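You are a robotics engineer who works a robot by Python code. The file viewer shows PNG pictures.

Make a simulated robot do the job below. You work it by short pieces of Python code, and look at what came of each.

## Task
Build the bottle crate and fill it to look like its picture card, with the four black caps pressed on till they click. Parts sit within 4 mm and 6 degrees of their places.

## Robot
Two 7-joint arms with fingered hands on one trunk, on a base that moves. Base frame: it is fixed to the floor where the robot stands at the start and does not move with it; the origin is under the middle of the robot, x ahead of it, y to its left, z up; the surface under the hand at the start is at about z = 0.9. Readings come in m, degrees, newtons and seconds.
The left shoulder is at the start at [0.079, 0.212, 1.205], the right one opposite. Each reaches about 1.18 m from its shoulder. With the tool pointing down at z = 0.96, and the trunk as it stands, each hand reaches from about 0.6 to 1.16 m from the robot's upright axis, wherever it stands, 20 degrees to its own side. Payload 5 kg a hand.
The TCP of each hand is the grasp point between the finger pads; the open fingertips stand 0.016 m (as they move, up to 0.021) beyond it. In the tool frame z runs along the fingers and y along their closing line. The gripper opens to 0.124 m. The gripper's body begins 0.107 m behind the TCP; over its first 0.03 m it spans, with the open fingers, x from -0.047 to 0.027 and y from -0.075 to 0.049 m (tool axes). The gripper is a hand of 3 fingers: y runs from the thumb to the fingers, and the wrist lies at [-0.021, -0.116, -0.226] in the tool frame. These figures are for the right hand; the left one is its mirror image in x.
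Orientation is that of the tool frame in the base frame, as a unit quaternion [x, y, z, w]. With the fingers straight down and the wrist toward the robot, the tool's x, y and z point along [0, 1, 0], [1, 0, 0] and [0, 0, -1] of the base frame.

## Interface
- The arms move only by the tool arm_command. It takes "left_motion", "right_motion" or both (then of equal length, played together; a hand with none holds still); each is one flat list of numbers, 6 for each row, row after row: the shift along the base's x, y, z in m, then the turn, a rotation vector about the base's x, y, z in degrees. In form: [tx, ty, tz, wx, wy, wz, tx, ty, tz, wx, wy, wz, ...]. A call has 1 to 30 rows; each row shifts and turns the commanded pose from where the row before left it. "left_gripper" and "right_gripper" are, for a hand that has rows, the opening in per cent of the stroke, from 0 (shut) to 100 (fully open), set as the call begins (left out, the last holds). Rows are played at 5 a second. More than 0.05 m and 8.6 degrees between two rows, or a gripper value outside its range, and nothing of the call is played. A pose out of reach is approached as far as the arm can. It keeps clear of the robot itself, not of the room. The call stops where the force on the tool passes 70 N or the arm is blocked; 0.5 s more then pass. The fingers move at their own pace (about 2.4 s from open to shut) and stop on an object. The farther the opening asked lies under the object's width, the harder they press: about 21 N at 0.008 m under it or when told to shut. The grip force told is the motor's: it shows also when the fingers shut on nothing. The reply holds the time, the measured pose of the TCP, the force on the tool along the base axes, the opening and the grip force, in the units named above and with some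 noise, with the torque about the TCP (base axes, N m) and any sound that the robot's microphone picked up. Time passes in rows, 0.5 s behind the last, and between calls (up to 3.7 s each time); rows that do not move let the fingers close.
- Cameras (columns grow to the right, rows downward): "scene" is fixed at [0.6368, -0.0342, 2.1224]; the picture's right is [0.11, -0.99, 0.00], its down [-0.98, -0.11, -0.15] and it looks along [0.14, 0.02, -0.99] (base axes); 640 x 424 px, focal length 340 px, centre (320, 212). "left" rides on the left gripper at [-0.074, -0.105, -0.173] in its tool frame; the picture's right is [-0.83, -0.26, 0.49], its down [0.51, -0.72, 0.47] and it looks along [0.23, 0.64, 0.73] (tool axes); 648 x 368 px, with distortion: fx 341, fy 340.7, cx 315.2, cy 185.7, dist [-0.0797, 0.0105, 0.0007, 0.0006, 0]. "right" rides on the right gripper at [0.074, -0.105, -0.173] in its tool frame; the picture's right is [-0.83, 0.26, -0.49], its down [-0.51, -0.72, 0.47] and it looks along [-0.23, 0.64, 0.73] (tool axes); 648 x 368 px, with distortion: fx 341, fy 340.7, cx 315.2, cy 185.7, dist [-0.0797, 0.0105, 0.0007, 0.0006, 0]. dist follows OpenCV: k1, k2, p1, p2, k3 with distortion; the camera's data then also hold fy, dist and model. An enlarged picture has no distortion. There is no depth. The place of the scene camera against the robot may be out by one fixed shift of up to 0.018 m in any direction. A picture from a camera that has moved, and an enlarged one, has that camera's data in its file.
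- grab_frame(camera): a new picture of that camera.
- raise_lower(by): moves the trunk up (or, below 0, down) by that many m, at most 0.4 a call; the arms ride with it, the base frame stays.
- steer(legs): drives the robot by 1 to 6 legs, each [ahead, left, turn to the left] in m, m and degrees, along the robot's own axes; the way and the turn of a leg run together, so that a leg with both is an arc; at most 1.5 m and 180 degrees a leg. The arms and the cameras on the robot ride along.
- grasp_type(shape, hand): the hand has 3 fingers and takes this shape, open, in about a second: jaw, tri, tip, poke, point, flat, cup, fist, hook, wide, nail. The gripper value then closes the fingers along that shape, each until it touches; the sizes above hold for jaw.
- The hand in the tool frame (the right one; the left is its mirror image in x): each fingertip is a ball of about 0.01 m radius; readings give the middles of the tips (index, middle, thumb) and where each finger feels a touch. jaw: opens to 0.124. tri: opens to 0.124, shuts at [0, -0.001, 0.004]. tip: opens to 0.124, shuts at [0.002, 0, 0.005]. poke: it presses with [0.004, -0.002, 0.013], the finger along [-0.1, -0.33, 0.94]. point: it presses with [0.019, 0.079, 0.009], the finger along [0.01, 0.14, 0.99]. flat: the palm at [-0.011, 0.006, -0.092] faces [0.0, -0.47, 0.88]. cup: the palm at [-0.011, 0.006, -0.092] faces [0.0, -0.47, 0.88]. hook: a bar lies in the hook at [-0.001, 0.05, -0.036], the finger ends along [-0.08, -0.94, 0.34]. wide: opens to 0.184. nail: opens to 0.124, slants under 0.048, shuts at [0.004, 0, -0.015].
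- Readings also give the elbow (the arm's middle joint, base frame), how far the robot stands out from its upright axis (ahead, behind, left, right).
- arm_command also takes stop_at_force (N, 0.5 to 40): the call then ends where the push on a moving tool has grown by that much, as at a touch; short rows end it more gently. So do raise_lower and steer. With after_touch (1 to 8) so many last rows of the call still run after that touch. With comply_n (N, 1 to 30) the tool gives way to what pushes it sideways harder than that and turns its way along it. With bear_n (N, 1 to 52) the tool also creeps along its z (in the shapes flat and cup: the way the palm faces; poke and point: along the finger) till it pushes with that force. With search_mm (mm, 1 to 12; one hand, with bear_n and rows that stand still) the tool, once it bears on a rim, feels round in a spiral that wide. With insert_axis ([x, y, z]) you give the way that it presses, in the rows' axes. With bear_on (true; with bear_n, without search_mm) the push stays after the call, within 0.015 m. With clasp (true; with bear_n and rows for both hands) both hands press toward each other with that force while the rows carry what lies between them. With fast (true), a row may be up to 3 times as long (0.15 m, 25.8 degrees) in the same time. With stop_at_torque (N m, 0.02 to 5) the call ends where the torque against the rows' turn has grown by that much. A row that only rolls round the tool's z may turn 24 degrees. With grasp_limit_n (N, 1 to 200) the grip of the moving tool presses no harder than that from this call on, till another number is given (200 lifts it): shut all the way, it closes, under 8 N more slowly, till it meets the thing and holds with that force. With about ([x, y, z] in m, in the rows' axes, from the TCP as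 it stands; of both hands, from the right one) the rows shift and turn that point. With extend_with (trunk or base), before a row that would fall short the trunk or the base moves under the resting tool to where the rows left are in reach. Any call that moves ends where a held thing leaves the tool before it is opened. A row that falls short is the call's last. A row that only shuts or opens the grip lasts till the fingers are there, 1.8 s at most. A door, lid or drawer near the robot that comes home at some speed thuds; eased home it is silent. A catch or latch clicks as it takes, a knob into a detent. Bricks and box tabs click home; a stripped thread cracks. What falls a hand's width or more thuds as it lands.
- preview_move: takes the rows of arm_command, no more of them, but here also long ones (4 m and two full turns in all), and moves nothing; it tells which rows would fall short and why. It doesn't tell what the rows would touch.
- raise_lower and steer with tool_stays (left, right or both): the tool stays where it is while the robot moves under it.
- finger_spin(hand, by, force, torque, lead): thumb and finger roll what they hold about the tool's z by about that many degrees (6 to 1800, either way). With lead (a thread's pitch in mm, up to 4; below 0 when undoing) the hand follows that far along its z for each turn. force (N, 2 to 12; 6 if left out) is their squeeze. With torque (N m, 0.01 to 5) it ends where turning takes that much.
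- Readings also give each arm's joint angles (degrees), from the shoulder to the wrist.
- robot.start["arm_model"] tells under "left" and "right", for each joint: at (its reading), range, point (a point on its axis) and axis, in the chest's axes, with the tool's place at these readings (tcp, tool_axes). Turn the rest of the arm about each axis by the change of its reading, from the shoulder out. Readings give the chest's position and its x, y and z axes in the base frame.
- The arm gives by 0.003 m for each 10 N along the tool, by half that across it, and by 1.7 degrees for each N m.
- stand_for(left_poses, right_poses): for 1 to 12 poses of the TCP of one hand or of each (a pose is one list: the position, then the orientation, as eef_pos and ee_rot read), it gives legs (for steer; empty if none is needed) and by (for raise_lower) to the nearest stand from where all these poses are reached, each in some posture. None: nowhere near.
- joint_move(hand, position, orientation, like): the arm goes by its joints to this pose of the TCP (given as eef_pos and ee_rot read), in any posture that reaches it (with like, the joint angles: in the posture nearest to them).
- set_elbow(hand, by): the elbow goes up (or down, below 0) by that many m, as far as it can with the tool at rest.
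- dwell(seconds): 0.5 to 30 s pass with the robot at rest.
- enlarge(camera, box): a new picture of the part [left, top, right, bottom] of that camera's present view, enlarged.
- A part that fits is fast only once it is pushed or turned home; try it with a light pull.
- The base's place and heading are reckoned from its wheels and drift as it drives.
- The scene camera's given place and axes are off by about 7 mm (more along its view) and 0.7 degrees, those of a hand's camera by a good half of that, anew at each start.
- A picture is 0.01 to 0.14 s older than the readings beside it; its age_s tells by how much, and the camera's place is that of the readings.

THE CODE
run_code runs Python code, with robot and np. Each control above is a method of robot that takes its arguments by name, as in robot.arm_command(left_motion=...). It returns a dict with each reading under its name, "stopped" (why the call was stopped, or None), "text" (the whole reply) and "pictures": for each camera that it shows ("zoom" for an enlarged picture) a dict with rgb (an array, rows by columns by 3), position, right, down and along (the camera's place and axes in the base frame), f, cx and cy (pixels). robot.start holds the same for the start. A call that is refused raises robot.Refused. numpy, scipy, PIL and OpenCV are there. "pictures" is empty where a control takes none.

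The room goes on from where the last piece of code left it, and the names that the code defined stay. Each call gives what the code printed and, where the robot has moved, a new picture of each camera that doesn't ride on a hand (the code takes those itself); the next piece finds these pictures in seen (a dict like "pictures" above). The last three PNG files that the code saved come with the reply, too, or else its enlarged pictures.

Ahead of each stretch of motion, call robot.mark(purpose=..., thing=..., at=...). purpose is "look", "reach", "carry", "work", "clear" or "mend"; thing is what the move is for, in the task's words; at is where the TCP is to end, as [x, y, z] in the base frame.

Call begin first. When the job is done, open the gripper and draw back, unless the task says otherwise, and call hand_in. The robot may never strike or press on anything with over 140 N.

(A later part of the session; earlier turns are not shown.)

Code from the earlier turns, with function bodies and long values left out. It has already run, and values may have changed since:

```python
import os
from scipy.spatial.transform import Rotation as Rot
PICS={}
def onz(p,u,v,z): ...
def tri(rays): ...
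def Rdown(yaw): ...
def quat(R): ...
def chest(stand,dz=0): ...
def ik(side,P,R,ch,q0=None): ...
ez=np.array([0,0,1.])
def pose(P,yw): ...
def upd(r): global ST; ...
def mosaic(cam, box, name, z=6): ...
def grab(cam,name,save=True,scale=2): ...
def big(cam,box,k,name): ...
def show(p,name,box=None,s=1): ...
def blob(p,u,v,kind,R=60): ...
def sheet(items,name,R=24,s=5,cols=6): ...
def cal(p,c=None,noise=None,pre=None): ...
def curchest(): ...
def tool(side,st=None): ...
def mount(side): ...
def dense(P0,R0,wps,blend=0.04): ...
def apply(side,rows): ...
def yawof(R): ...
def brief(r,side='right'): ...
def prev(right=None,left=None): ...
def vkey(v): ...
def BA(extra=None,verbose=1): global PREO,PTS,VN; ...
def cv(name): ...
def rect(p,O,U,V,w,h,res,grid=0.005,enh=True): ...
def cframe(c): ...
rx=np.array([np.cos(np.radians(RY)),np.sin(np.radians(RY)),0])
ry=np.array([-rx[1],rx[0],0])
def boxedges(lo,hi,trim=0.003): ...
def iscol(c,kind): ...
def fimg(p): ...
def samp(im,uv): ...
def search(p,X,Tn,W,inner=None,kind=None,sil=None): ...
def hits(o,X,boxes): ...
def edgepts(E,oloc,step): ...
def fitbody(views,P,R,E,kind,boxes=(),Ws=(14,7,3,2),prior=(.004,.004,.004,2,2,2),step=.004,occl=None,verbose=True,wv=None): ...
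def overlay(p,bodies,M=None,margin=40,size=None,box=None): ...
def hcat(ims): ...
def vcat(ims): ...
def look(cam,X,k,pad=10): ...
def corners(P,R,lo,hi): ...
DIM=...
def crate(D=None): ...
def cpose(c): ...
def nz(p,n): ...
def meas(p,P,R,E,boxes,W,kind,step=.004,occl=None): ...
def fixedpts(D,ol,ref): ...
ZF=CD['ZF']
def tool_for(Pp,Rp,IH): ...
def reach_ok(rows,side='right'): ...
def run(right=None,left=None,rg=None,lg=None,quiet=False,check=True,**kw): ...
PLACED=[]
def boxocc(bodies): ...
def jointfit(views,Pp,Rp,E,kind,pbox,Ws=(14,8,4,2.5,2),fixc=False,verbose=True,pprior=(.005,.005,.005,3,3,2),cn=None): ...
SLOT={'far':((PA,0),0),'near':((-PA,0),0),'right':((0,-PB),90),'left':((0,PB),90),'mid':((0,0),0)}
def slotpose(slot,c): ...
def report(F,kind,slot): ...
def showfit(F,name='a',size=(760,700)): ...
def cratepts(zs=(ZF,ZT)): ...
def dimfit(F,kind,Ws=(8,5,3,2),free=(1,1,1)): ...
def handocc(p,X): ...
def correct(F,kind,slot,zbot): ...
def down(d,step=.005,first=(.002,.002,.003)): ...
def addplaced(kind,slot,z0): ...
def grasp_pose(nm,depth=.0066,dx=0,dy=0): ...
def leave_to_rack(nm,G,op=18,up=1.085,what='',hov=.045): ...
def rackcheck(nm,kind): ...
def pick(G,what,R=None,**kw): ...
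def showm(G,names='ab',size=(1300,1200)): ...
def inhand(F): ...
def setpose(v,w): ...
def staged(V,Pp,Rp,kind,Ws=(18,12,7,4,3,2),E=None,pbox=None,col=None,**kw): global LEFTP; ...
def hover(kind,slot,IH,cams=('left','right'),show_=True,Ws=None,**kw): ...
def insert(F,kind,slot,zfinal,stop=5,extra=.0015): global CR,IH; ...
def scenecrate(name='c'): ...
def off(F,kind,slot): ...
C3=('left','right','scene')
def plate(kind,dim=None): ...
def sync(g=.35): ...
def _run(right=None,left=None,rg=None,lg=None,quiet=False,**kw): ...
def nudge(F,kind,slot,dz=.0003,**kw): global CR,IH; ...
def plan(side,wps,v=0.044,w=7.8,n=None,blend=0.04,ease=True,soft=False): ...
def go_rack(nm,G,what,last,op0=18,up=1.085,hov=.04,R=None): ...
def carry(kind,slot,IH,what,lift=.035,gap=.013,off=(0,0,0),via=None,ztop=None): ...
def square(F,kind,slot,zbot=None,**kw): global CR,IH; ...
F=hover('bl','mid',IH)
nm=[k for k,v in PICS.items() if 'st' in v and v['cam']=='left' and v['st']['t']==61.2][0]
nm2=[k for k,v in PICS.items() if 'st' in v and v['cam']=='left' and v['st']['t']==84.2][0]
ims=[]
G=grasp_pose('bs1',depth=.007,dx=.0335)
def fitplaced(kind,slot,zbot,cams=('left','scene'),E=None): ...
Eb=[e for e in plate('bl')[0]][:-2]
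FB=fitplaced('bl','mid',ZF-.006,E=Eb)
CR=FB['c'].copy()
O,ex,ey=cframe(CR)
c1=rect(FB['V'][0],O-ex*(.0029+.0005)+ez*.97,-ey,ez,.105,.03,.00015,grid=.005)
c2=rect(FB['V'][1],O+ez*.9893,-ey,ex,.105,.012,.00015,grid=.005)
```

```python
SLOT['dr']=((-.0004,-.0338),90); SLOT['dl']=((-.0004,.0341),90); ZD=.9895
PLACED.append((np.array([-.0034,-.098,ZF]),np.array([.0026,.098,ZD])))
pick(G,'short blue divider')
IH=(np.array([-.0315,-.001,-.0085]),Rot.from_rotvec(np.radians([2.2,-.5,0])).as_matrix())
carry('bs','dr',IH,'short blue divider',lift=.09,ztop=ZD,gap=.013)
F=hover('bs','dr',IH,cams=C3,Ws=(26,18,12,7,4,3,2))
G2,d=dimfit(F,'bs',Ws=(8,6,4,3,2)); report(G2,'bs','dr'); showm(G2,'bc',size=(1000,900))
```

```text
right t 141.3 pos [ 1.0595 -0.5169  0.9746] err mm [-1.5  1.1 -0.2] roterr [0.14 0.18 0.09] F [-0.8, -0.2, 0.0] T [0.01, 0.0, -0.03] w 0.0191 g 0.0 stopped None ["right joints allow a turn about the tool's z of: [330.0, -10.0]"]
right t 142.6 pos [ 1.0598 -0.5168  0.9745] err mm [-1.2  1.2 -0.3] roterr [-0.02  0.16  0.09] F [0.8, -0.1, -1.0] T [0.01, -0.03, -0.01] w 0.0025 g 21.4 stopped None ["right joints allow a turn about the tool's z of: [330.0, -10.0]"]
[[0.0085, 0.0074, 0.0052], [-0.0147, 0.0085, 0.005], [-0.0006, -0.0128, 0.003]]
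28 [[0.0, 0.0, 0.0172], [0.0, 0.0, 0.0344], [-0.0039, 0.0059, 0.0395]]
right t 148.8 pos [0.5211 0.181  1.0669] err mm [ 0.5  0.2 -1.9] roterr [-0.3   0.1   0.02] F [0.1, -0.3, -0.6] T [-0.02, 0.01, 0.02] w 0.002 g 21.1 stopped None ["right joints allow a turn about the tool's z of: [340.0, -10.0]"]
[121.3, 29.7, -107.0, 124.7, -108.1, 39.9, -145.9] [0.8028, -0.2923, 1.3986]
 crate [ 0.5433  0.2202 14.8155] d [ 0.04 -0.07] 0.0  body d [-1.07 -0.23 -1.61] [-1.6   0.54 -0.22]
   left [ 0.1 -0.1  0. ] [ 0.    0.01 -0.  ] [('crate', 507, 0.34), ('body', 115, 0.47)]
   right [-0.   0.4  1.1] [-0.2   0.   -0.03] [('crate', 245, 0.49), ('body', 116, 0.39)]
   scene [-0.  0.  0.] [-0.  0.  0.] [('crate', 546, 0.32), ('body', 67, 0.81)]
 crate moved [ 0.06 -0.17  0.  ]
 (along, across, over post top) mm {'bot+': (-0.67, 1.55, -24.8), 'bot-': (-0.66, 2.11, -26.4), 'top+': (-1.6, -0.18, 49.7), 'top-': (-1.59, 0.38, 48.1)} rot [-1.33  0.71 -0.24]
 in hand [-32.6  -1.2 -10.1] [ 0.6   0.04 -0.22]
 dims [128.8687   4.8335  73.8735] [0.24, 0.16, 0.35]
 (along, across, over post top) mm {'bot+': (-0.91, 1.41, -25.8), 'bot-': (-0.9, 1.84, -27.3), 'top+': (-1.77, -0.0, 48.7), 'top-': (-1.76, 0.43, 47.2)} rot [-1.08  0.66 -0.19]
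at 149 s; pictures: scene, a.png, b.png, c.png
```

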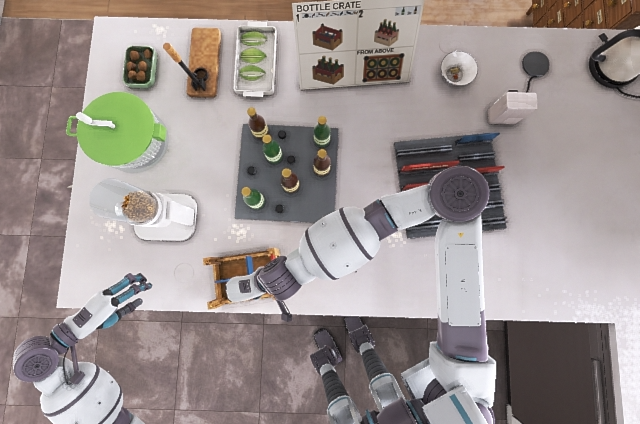

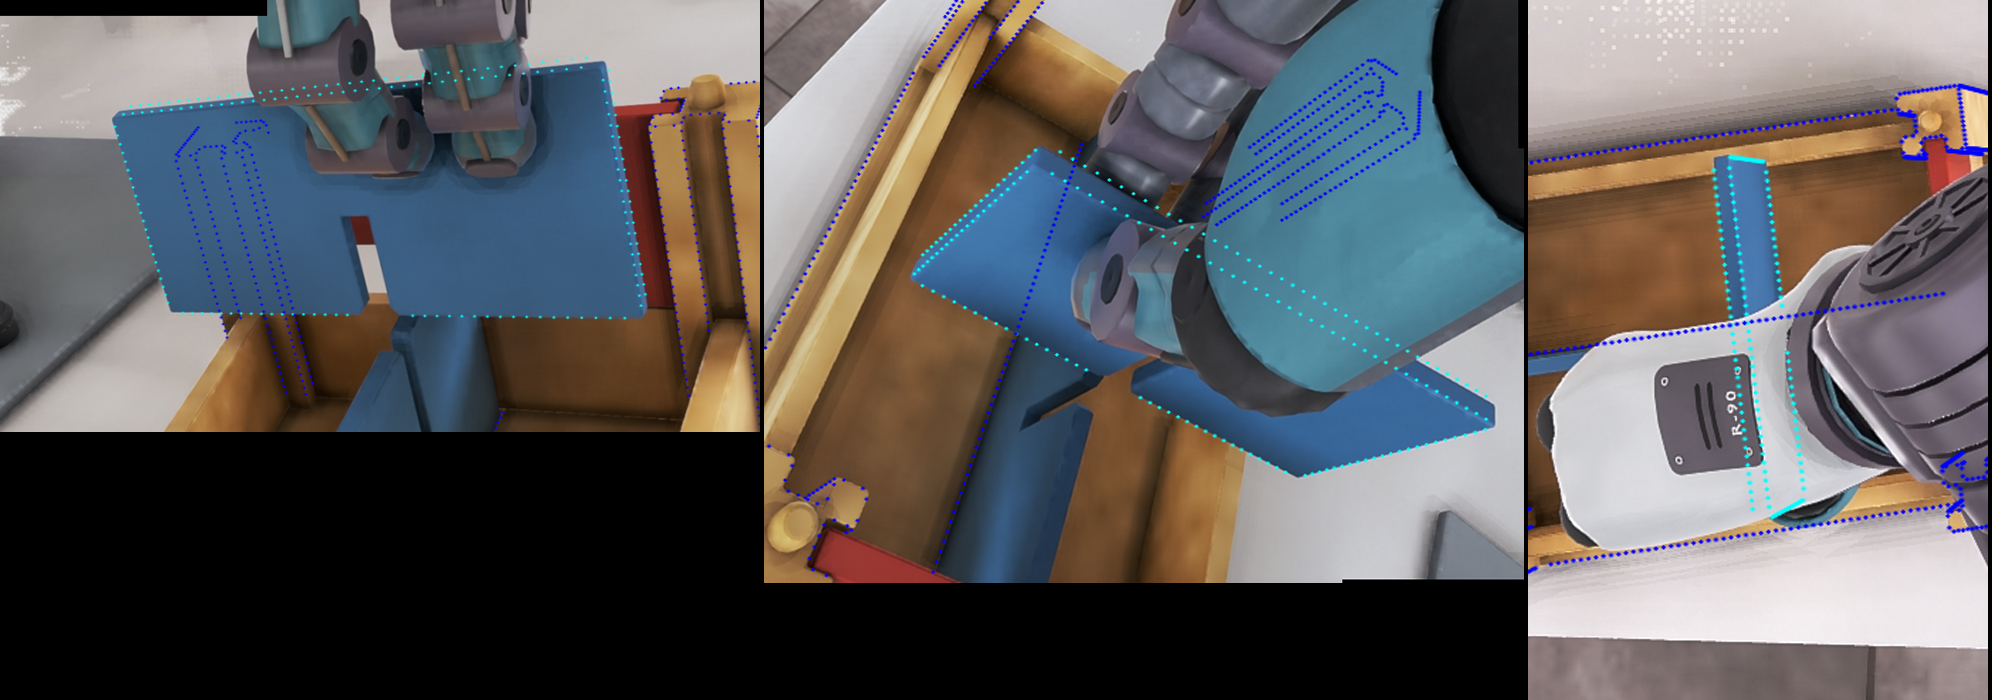

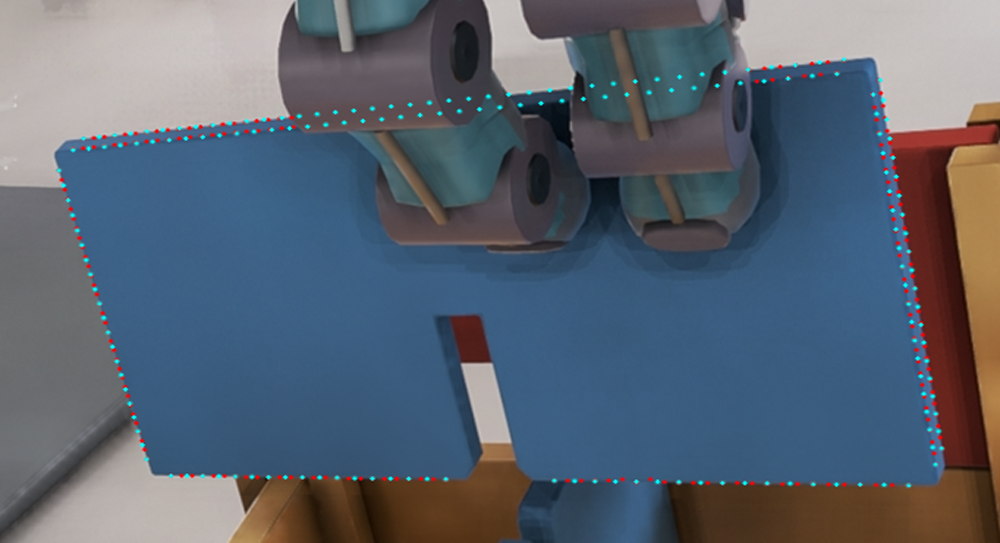

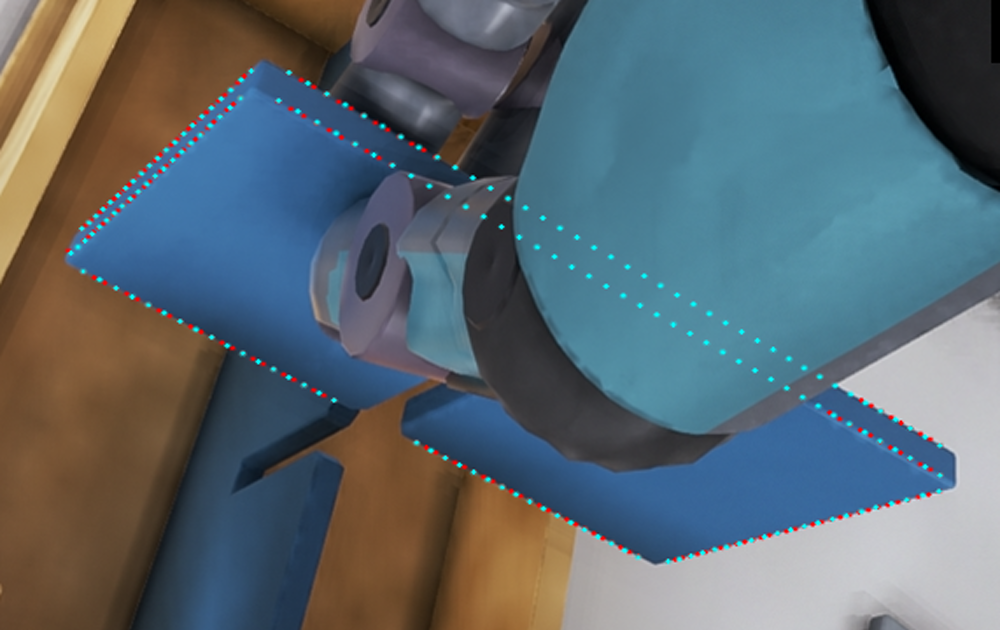

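```python
DIM['bs']=(.1288,.0052,.0739)
V0,tl=F['V0'],F['tool']; F=staged(V0,G2['P'],G2['R'],'bs',Ws=(8,4,3,2)); F['V0']=V0;F['tool']=tl; report(F,'bs','dr')
F=square(F,'bs','dr',zbot=ZD+.003,cams=C3); print(off(F,'bs','dr'))
if max(off(F,'bs','dr'))<1.3: rem=insert(F,'bs','dr',ZF); grab('left','b'); grab('right','c')
```

```text
crate [ 0.5433  0.2202 14.817 ] d [ 0.02 -0.02] 0.0  body d [ 0.03  0.05 -0.17] [-0.02  0.02  0.02]
   left [-0. -0. -0.] [-0. -0.  0.] [('crate', 504, 0.35), ('body', 133, 0.31)]
   right [-0.   0.6  1.4] [-0.27  0.02 -0.06] [('crate', 244, 0.48), ('body', 125, 0.23)]
   scene [ 0. -0.  0.] [-0.  0.  0.] [('crate', 547, 0.28), ('body', 66, 0.28)]
 crate moved [ 0.05 -0.14  0.  ]
 (along, across, over post top) mm {'bot+': (-0.86, 1.47, -25.0), 'bot-': (-0.85, 1.85, -26.5), 'top+': (-1.74, 0.04, 48.9), 'top-': (-1.73, 0.43, 47.3)} rot [-1.1   0.68 -0.17]
right t 149.8 pos [0.5202 0.1793 1.0594] err mm [ 1.1 -0.8  0.4] roterr [-0.2   0.01  0.05] F [0.4, 0.2, -0.5] T [-0.04, -0.04, 0.0] w 0.002 g 21.2 stopped None ["right joints allow a turn about the tool's z of: [360.0, -10.0]"]
 crate [ 0.5433  0.2202 14.8035] d [ 0.03 -0.07] -0.01  body d [0.98 0.6  1.41] [ 0.09 -0.07 -0.12]
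   left [-0. -0.  0.] [-0.   -0.01 -0.  ] [('crate', 497, 0.34), ('body', 133, 0.3)]
   right [ 0.9 -0.8 -2. ] [0.32 0.2  0.02] [('crate', 270, 0.56), ('body', 125, 0.27)]
   scene [-0.  0.  0.] [ 0.  0. -0.] [('crate', 537, 0.28), ('body', 68, 0.21)]
 crate moved [-0.01 -0.03 -0.01]
 (along, across, over post top) mm {'bot+': (0.42, -0.67, -34.4), 'bot-': (0.42, -0.29, -34.0), 'top+': (0.65, -0.65, 39.5), 'top-': (0.66, -0.27, 39.9)} rot [ 0.02 -0.18 -0.17]
 in hand [-31.7  -0.5  -7.9] [ 0.93 -0.06 -0.27]
(np.float64(0.42125402855633376), np.float64(0.6676674400334854))
right t 154.4 pos [0.5185 0.1812 0.98  ] err mm [-1.1  0.4  0.5] roterr [-0.27 -0.29 -0.24] F [0.3, -0.3, -0.1] T [0.0, 0.01, 0.02] w 0.0021 g 20.7 stopped stopped in row 19 (right hand): the force on the tool changed by as much as was asked; the commanded pose now lies on the row's line, as far along as the tool got ["right joints allow a turn about the tool's z of: [330.0, -10.0]", "stopped in row 19 (right hand): the force on the tool changed by as much as was asked; the commanded pose now lies on the row's line, as far along as the tool got"]
went mm 79.4 of 78.9
at 154 s; pictures: scene, a.png, b.png, c.png
```

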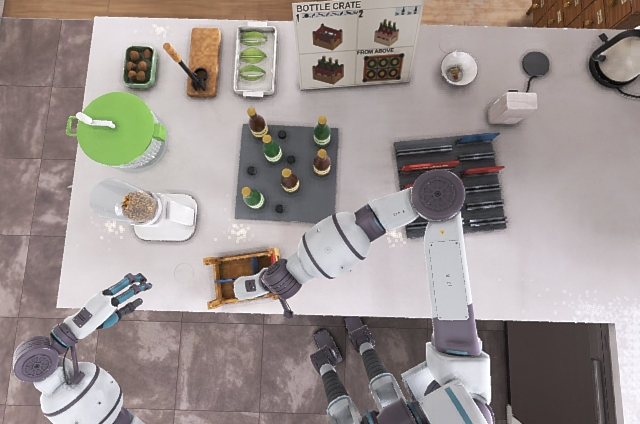

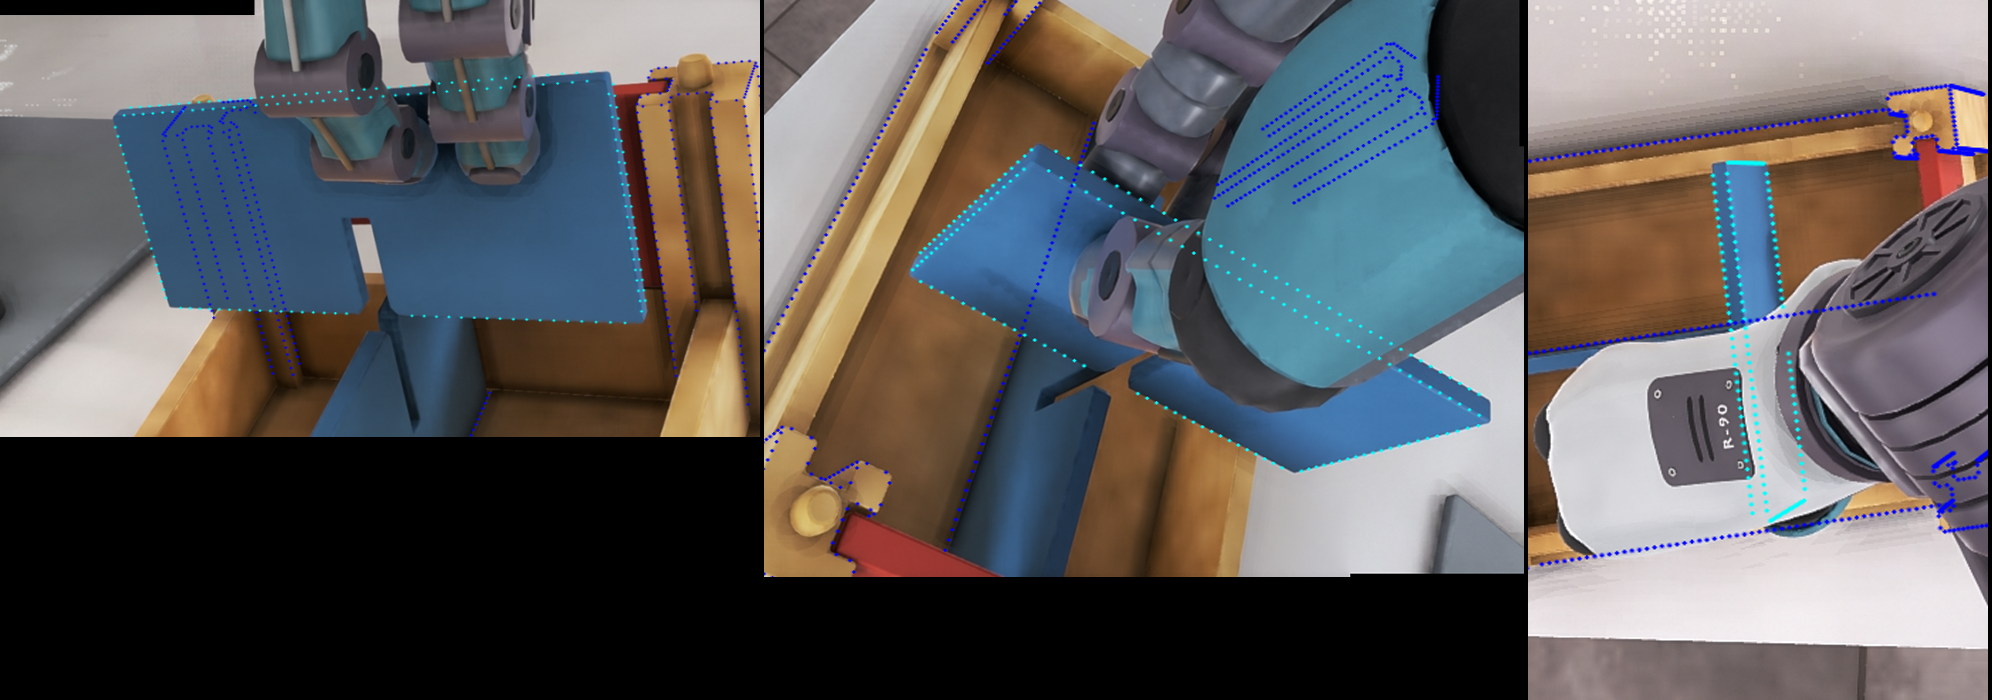

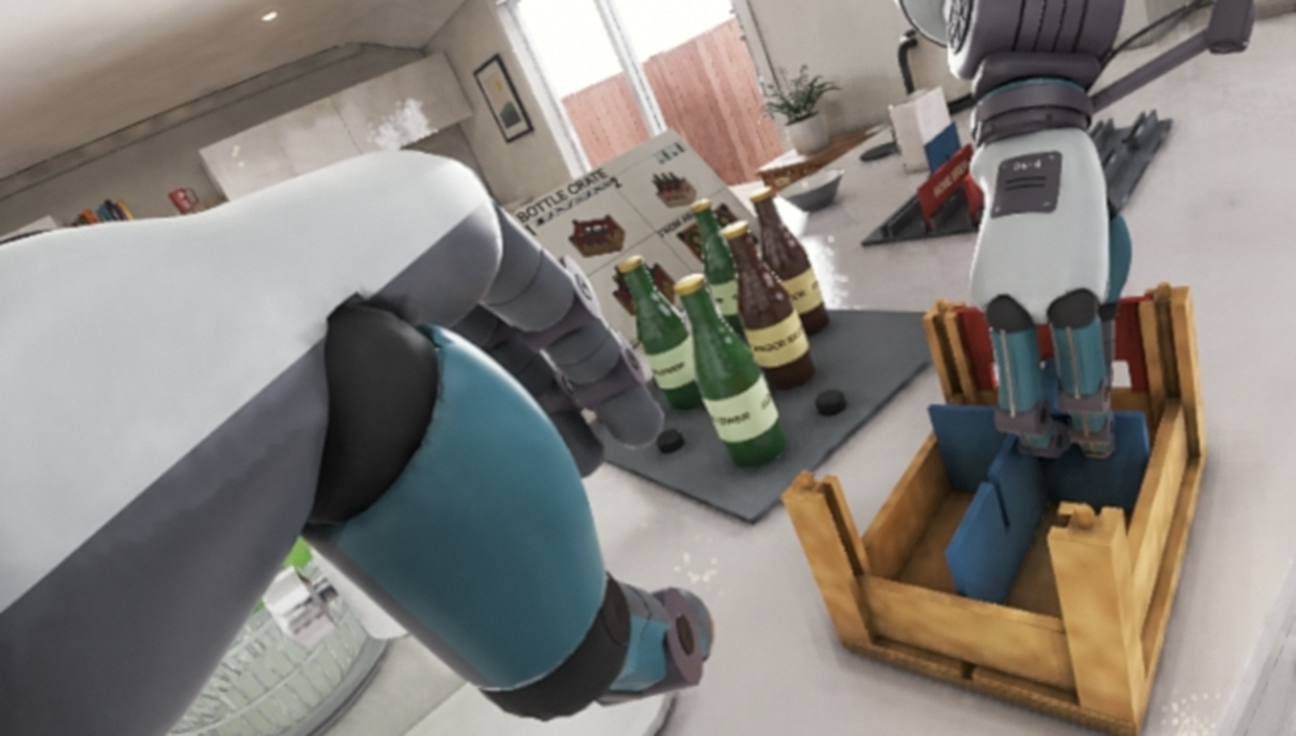

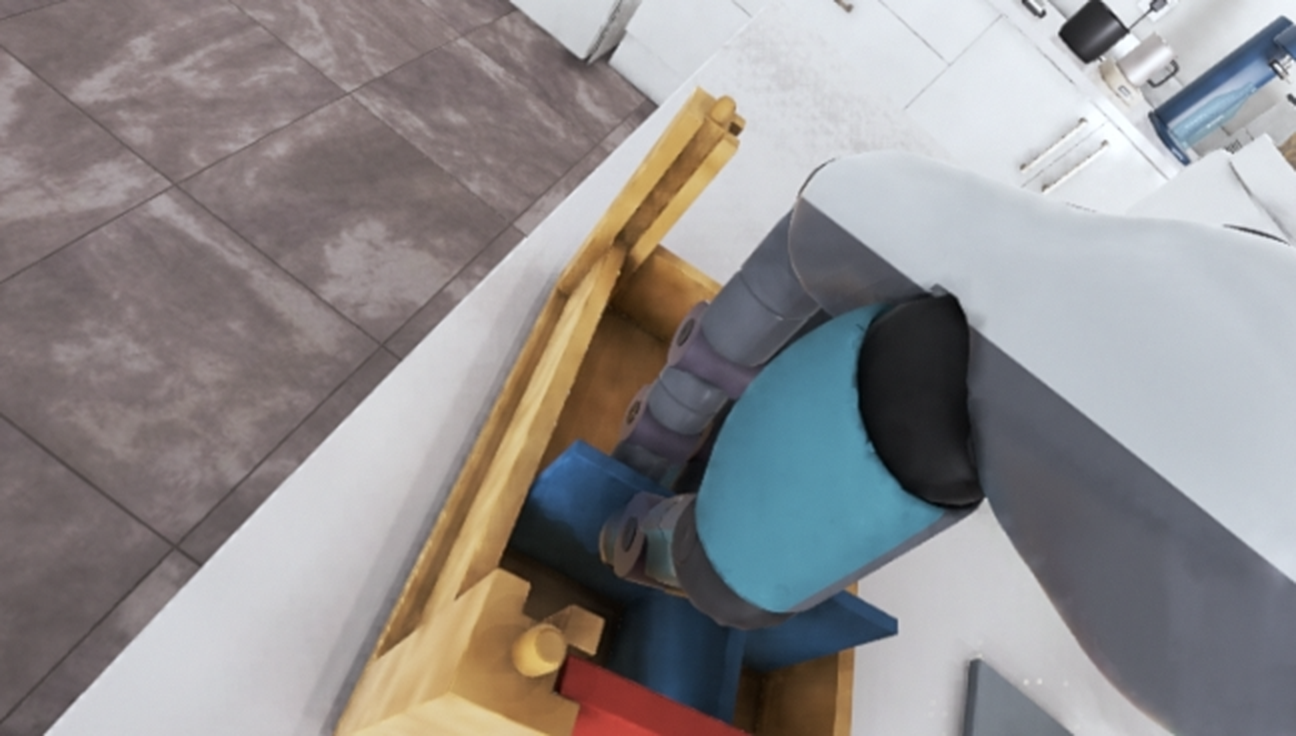

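```python
sb=cal(PICS['SB1']); print('white box base',onz(sb,1075/.6,445/.6,.9),onz(sb,1168/.6,447/.6,.9))
addplaced('bs','dr',ZF)
G=grasp_pose('bs2',depth=.007,dx=.0335); print(G,G+rx*.066-ry*.03)
go_rack('bs2',G,'short blue divider','short blue divider',op0=13,up=1.075)
Pf,Rf=rackcheck('bs2','bs')
FB=fitplaced('bl','mid',ZF-.0046,E=Eb)
```

```text
white box base [ 1.21   -0.5978  0.9   ] [ 1.2189 -0.6951  0.9   ]
[ 1.1196 -0.5045  0.9748] [ 1.1905 -0.5198  0.9748]
26
right t 161.2 pos [ 1.1205 -0.5042  1.0139] err mm [ 0.9  0.3 -0.9] roterr [0.22 0.27 0.09] F [-0.1, 0.4, 0.5] T [0.01, -0.01, 0.01] w 0.0166 g 0.0 stopped None ["right joints allow a turn about the tool's z of: [340.0, -10.0]"]
  fit d [-0.13  0.07  0.02] [ 0.13 -0.02  0.19] sd [0.12 0.14 0.3 ] [0.27 0.11 0.1 ] [(83, 0.26)]
 crate [ 0.5432  0.2203 14.8098] d [-0.01 -0.01] -0.0  body d [ 0.72 -0.59  0.09] [-0.04  0.31 -0.13]
   left [-0. -0.  0.] [ 0.01 -0.   -0.  ] [('crate', 604, 0.35), ('body', 99, 0.36)]
   scene [0. 0. 0.] [-0.  0. -0.] [('crate', 776, 0.33), ('body', 50, 0.15)]
 crate moved [-0.05  0.17  0.01]
 (along, across, over post top) mm {'bot+': (0.97, -0.73, -117.3), 'bot-': (0.98, -0.31, -118.3), 'top+': (0.55, -0.79, -38.0), 'top-': (0.55, -0.37, -39.0)} rot [-0.04  0.31 -0.12]
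at 161 s; pictures: scene, a.png, b.png
```

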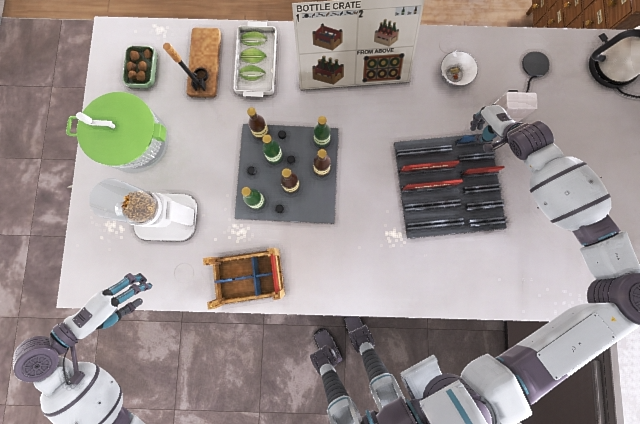

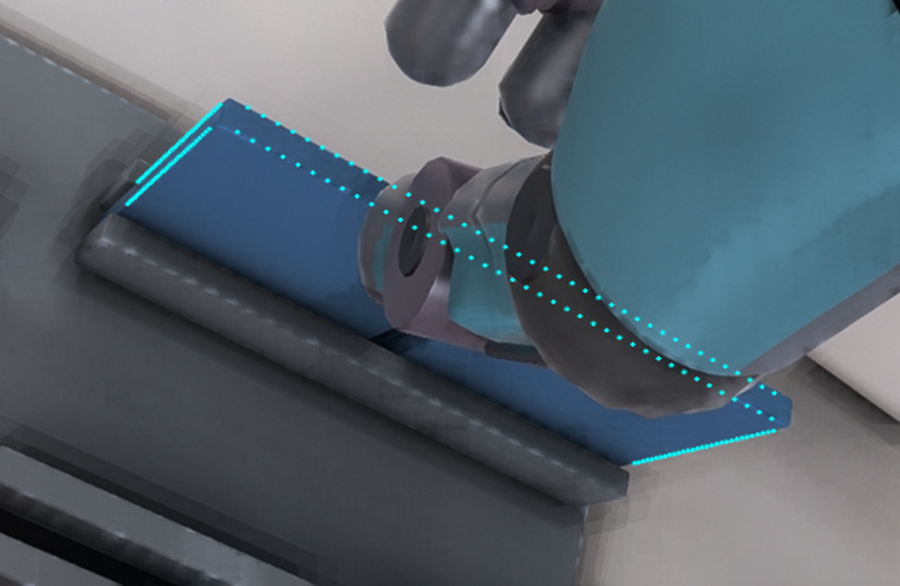

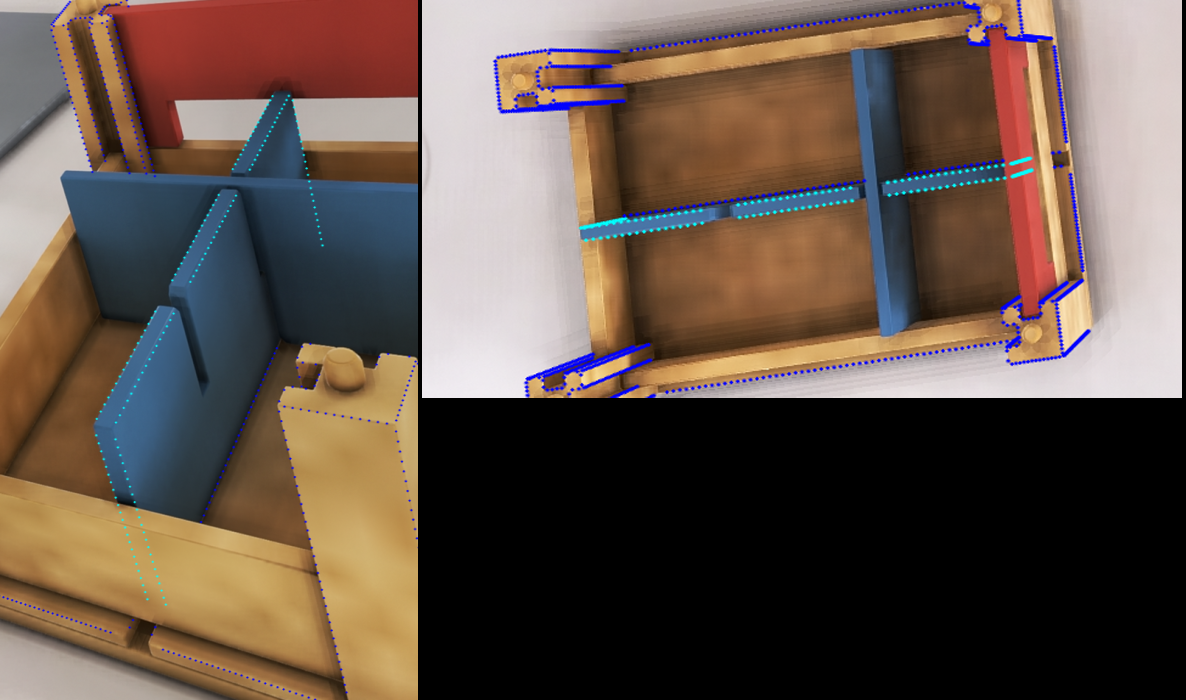

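```python
CR=FB['c'].copy(); SLOT['dl']=((-.0004,.0344),90)
pick(G,'short blue divider')
IH=(np.array([-.0325,-.0005,-.009]),Rot.from_rotvec(np.radians([1.0,0,-.2])).as_matrix())
carry('bs','dl',IH,'short blue divider',lift=.095,ztop=ZD,gap=.013)
F=hover('bs','dl',IH,cams=C3,Ws=(26,18,12,7,4,3,2))
```

```text
right t 162.4 pos [ 1.1202 -0.5043  0.975 ] err mm [0.6 0.2 0.2] roterr [0.22 0.27 0.09] F [1.0, -0.1, 0.6] T [-0.03, -0.02, 0.0] w 0.0166 g 0.1 stopped None ["right joints allow a turn about the tool's z of: [340.0, -10.0]"]
right t 163.8 pos [ 1.1204 -0.5044  0.975 ] err mm [0.8 0.1 0.2] roterr [0.14 0.18 0.09] F [2.0, -0.3, 0.1] T [0.06, -0.04, -0.03] w 0.0006 g 21.4 stopped None ["right joints allow a turn about the tool's z of: [340.0, -10.0]"]
[[0.0092, 0.0083, 0.0047], [-0.0148, 0.0094, 0.0041], [-0.0008, -0.0118, 0.0032]]
30 [[0.0, 0.0, 0.0173], [0.0, 0.0, 0.0346], [-0.002, 0.0023, 0.0423]]
right t 170.3 pos [0.5014 0.2457 1.0665] err mm [-1.  -0.2 -0.9] roterr [ 0.03  0.11 -0.25] F [-0.3, 0.4, -0.5] T [0.0, 0.02, 0.03] w 0.0001 g 21.2 stopped None ["right joints allow a turn about the tool's z of: [360.0, -10.0]"]
[114.0, 22.3, -98.2, 117.3, -108.4, 48.6, -147.3] [0.7968, -0.2277, 1.3484]
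 crate [ 0.5434  0.2202 14.8118] d [ 0.01 -0.01] -0.0  body d [ 0.9  -0.69  1.27] [ 0.84  1.27 -2.87]
   left [-0.  0. -0.] [-0.01 -0.    0.  ] [('crate', 481, 0.34), ('body', 128, 0.35)]
   right [-1.2 -2.6  0.1] [ 0.36 -0.03 -0.38] [('crate', 187, 0.33), ('body', 122, 0.18)]
   scene [ 0.  0. -0.] [ 0.  0. -0.] [('crate', 405, 0.34), ('body', 64, 0.17)]
 crate moved [ 0.12 -0.13  0.  ]
 (along, across, over post top) mm {'bot+': (3.7, -4.64, -25.9), 'bot-': (3.87, 1.25, -29.0), 'top+': (1.96, -3.59, 48.0), 'top-': (2.13, 2.3, 44.9)} rot [ 0.78  1.37 -2.63]
 in hand [-31.6  -1.2  -7.7] [ 1.84  1.3  -3.06]
at 170 s; pictures: scene
```

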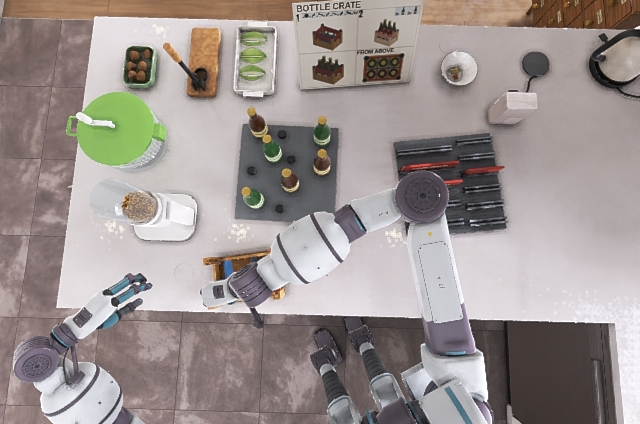

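```python
showfit(F,'f1')
F=square(F,'bs','dl',zbot=ZD+.003,cams=C3); print(off(F,'bs','dl')); showfit(F,'f2')
```

```text
right t 171.3 pos [0.5036 0.2488 1.0582] err mm [-0.5  0.1 -0.7] roterr [-0.36  0.08  0.07] F [0.5, 1.0, -0.6] T [0.0, 0.0, 0.02] w 0.0001 g 20.6 stopped None ["right joints allow a turn about the tool's z of: [360.0, -10.0]"]
 crate [ 0.5434  0.2202 14.8188] d [0.02 0.01] 0.0  body d [0.67 0.47 0.59] [0.07 0.16 0.04]
   left [ 0.  -0.  -0.1] [-0.01  0.    0.  ] [('crate', 471, 0.33), ('body', 126, 0.34)]
   right [-0.9  7.   6.3] [-1.98  0.11 -0.41] [('crate', 174, 0.18), ('body', 123, 0.14)]
   scene [ 0. -0. -0.] [ 0.  0. -0.] [('crate', 378, 0.38), ('body', 69, 0.13)]
 crate moved [ 0.01 -0.01  0.01]
 (along, across, over post top) mm {'bot+': (0.37, 0.05, -35.4), 'bot-': (0.38, 0.64, -35.9), 'top+': (0.07, 0.64, 38.5), 'top-': (0.08, 1.22, 38.0)} rot [ 0.46  0.23 -0.26]
 in hand [-30.9  -0.8  -7.2] [ 1.92  1.46 -3.02]
(np.float64(0.37729897120387934), np.float64(0.6354321050785362))
at 171 s; pictures: scene
```

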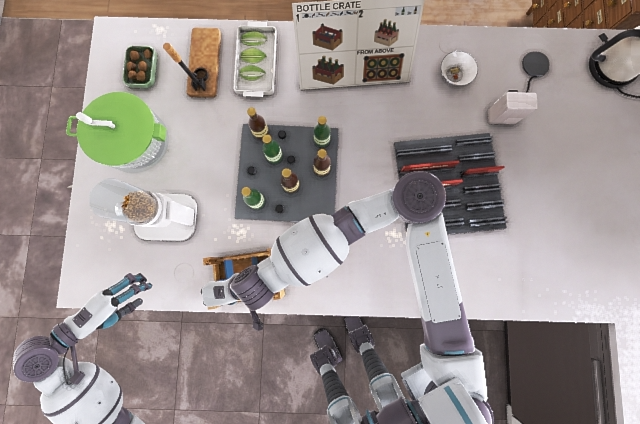

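View /workdir/runs/start0/f2.png

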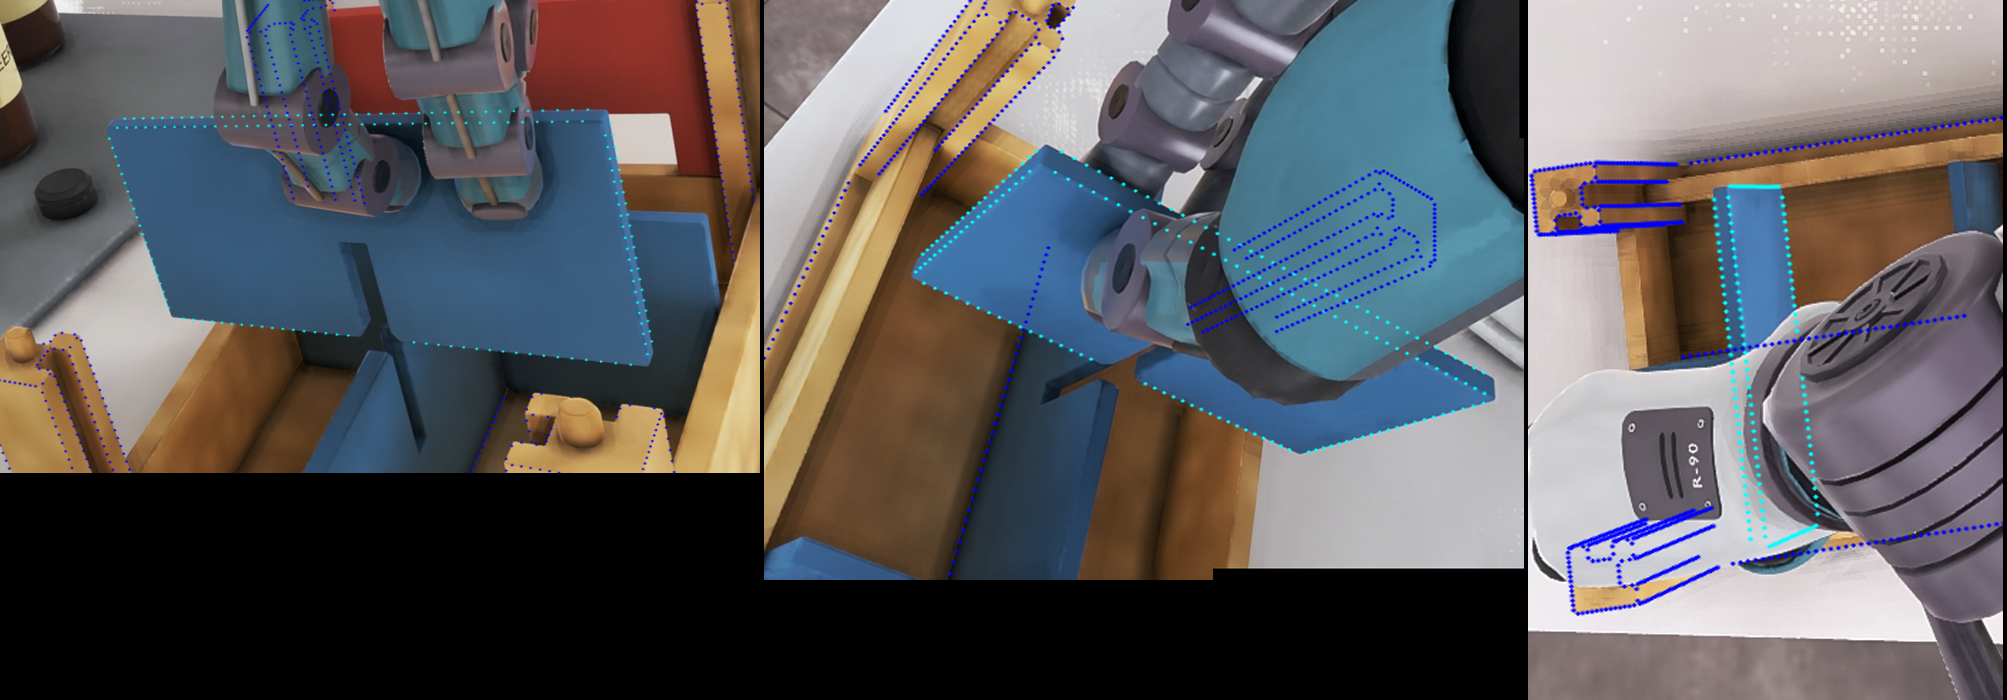

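```python
import shutil
fs=os.listdir('.'); print(os.getcwd(),len(fs),shutil.disk_usage('.'),sorted(fs)[-30:])
```

```text
/workdir/runs/start0 26 usage(total=270553174016, used=1777528832, free=85333749760) ['.link', '.mark', '.new', '.shown', 'L1.png', 'R1.png', 'a.png', 'b.png', 'base.png', 'bott.png', 'c.png', 'c1.png', 'c2.png', 'c3.png', 'c4.png', 'card.png', 'f1.png', 'f2.png', 'left.png', 'now.json', 'pics', 'printed.txt', 'r1.png', 'r2.png', 'rack.png', 'right.png']
at 171 s; pictures: none, as the robot has not moved
```

```python
def showfit(F,name='a',size=(640,620)):
    EC,BC=crate(); Pc,Rc=cpose(F['c'])
    b=([(F['P'],F['R'],F['E'],[],(0,255,255))] if F['E'] else [])+[(Pc,Rc,EC,BC+PLACED,(0,0,255))]
    show(hcat([overlay(v,b,margin=110,size=size) for v in F['V']]),name)
V0,tl=F['V0'],F['tool']; F=staged([V0[0],V0[2]],F['P'],F['R'],'bs',Ws=(6,4,3,2)); F['V0']=V0;F['tool']=tl; report(F,'bs','dl')
if max(off(F,'bs','dl'))<1.3: rem=insert(F,'bs','dl',ZF); grab('left','b')
```

```text
crate [ 0.5434  0.2202 14.8179] d [ 0.01 -0.01] -0.0  body d [ 0.03 -0.   -0.03] [-0.01 -0.03 -0.01]
   left [ 0.   0.  -0.1] [-0.01 -0.   -0.  ] [('crate', 471, 0.33), ('body', 126, 0.32)]
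   scene [-0. -0. -0.] [0. 0. 0.] [('crate', 378, 0.39), ('body', 69, 0.13)]
 crate moved [ 0.01 -0.01  0.01]
 (along, across, over post top) mm {'bot+': (0.36, 0.07, -35.4), 'bot-': (0.37, 0.67, -35.8), 'top+': (0.11, 0.64, 38.5), 'top-': (0.11, 1.24, 38.1)} rot [ 0.44  0.2  -0.27]
right t 174.5 pos [0.504  0.249  1.0177] err mm [-0.5  1.   0.5] roterr [-0.5   0.32 -0.13] F [0.5, -0.2, -1.0] T [0.01, -0.03, -0.02] w 0.0 g 22.0 stopped stopped in row 14 (right hand): the force on the tool changed by as much as was asked; the commanded pose now lies on the row's line, as far along as the tool got ["right joints allow a turn about the tool's z of: [330.0, -20.0]", "stopped in row 14 (right hand): the force on the tool changed by as much as was asked; the commanded pose now lies on the row's line, as far along as the tool got"]
went mm 40.5 of 77.5
at 175 s; pictures: scene, b.png
```

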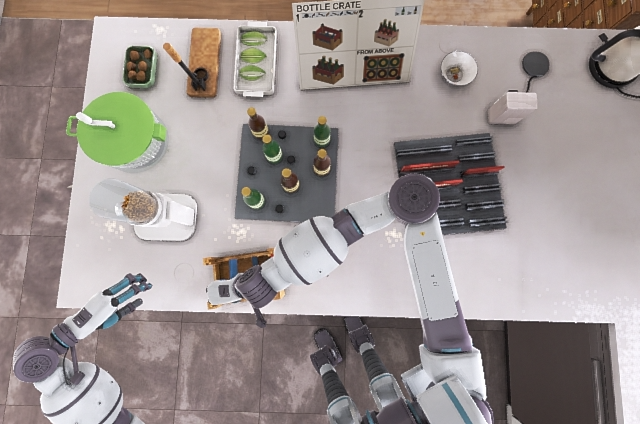

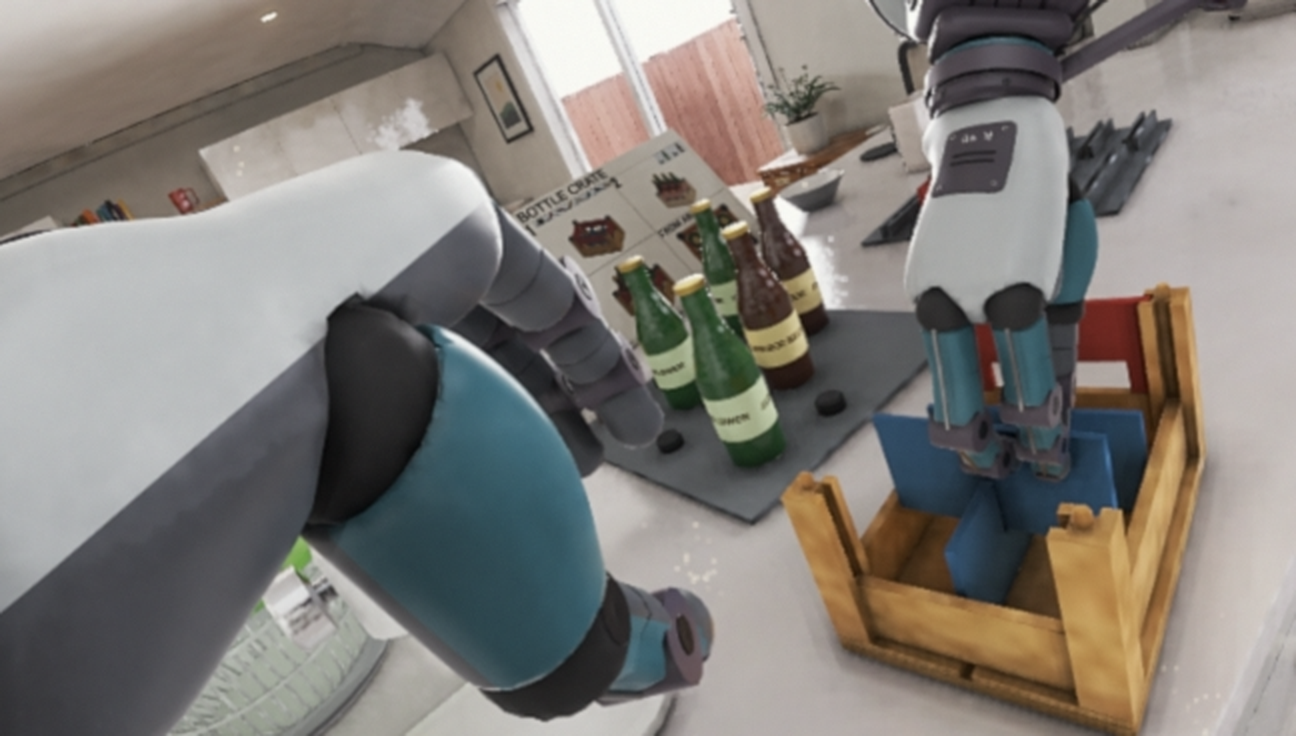

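```python
F=hover('bs','dl',IH,cams=('left','scene'),Ws=(26,18,12,7,4,3,2))
vr=look('right',corners(F['P'],F['R'],*plate('bs')[1:]),3,pad=30); show(vr,'b')
show(overlay(F['V'][0],[(F['P'],F['R'],F['E'],[],(0,255,255))],margin=120,size=(1300,1000)),'c')
```

```text
crate [ 0.5433  0.2203 14.8047] d [0.01 0.05] 0.01  body d [-0.35 -1.19 -0.32] [ 1.22 -0.8   3.31]
   left [-0.1  0.  -0.1] [-0.01 -0.01  0.01] [('crate', 486, 0.34), ('body', 96, 0.39)]
   scene [ 0.  0. -0.] [-0.  0. -0.] [('crate', 388, 0.35), ('body', 69, 0.15)]
 crate moved [-0.02  0.07 -0.01]
 (along, across, over post top) mm {'bot+': (-1.41, 1.68, -76.5), 'bot-': (-1.17, -6.14, -75.2), 'top+': (-0.78, 3.39, -2.6), 'top-': (-0.53, -4.44, -1.3)} rot [ 1.31 -0.53  3.49]
 in hand [-31.3  -2.   -7.5] [3.14 0.54 0.26]
at 175 s; pictures: a.png, b.png, c.png
```

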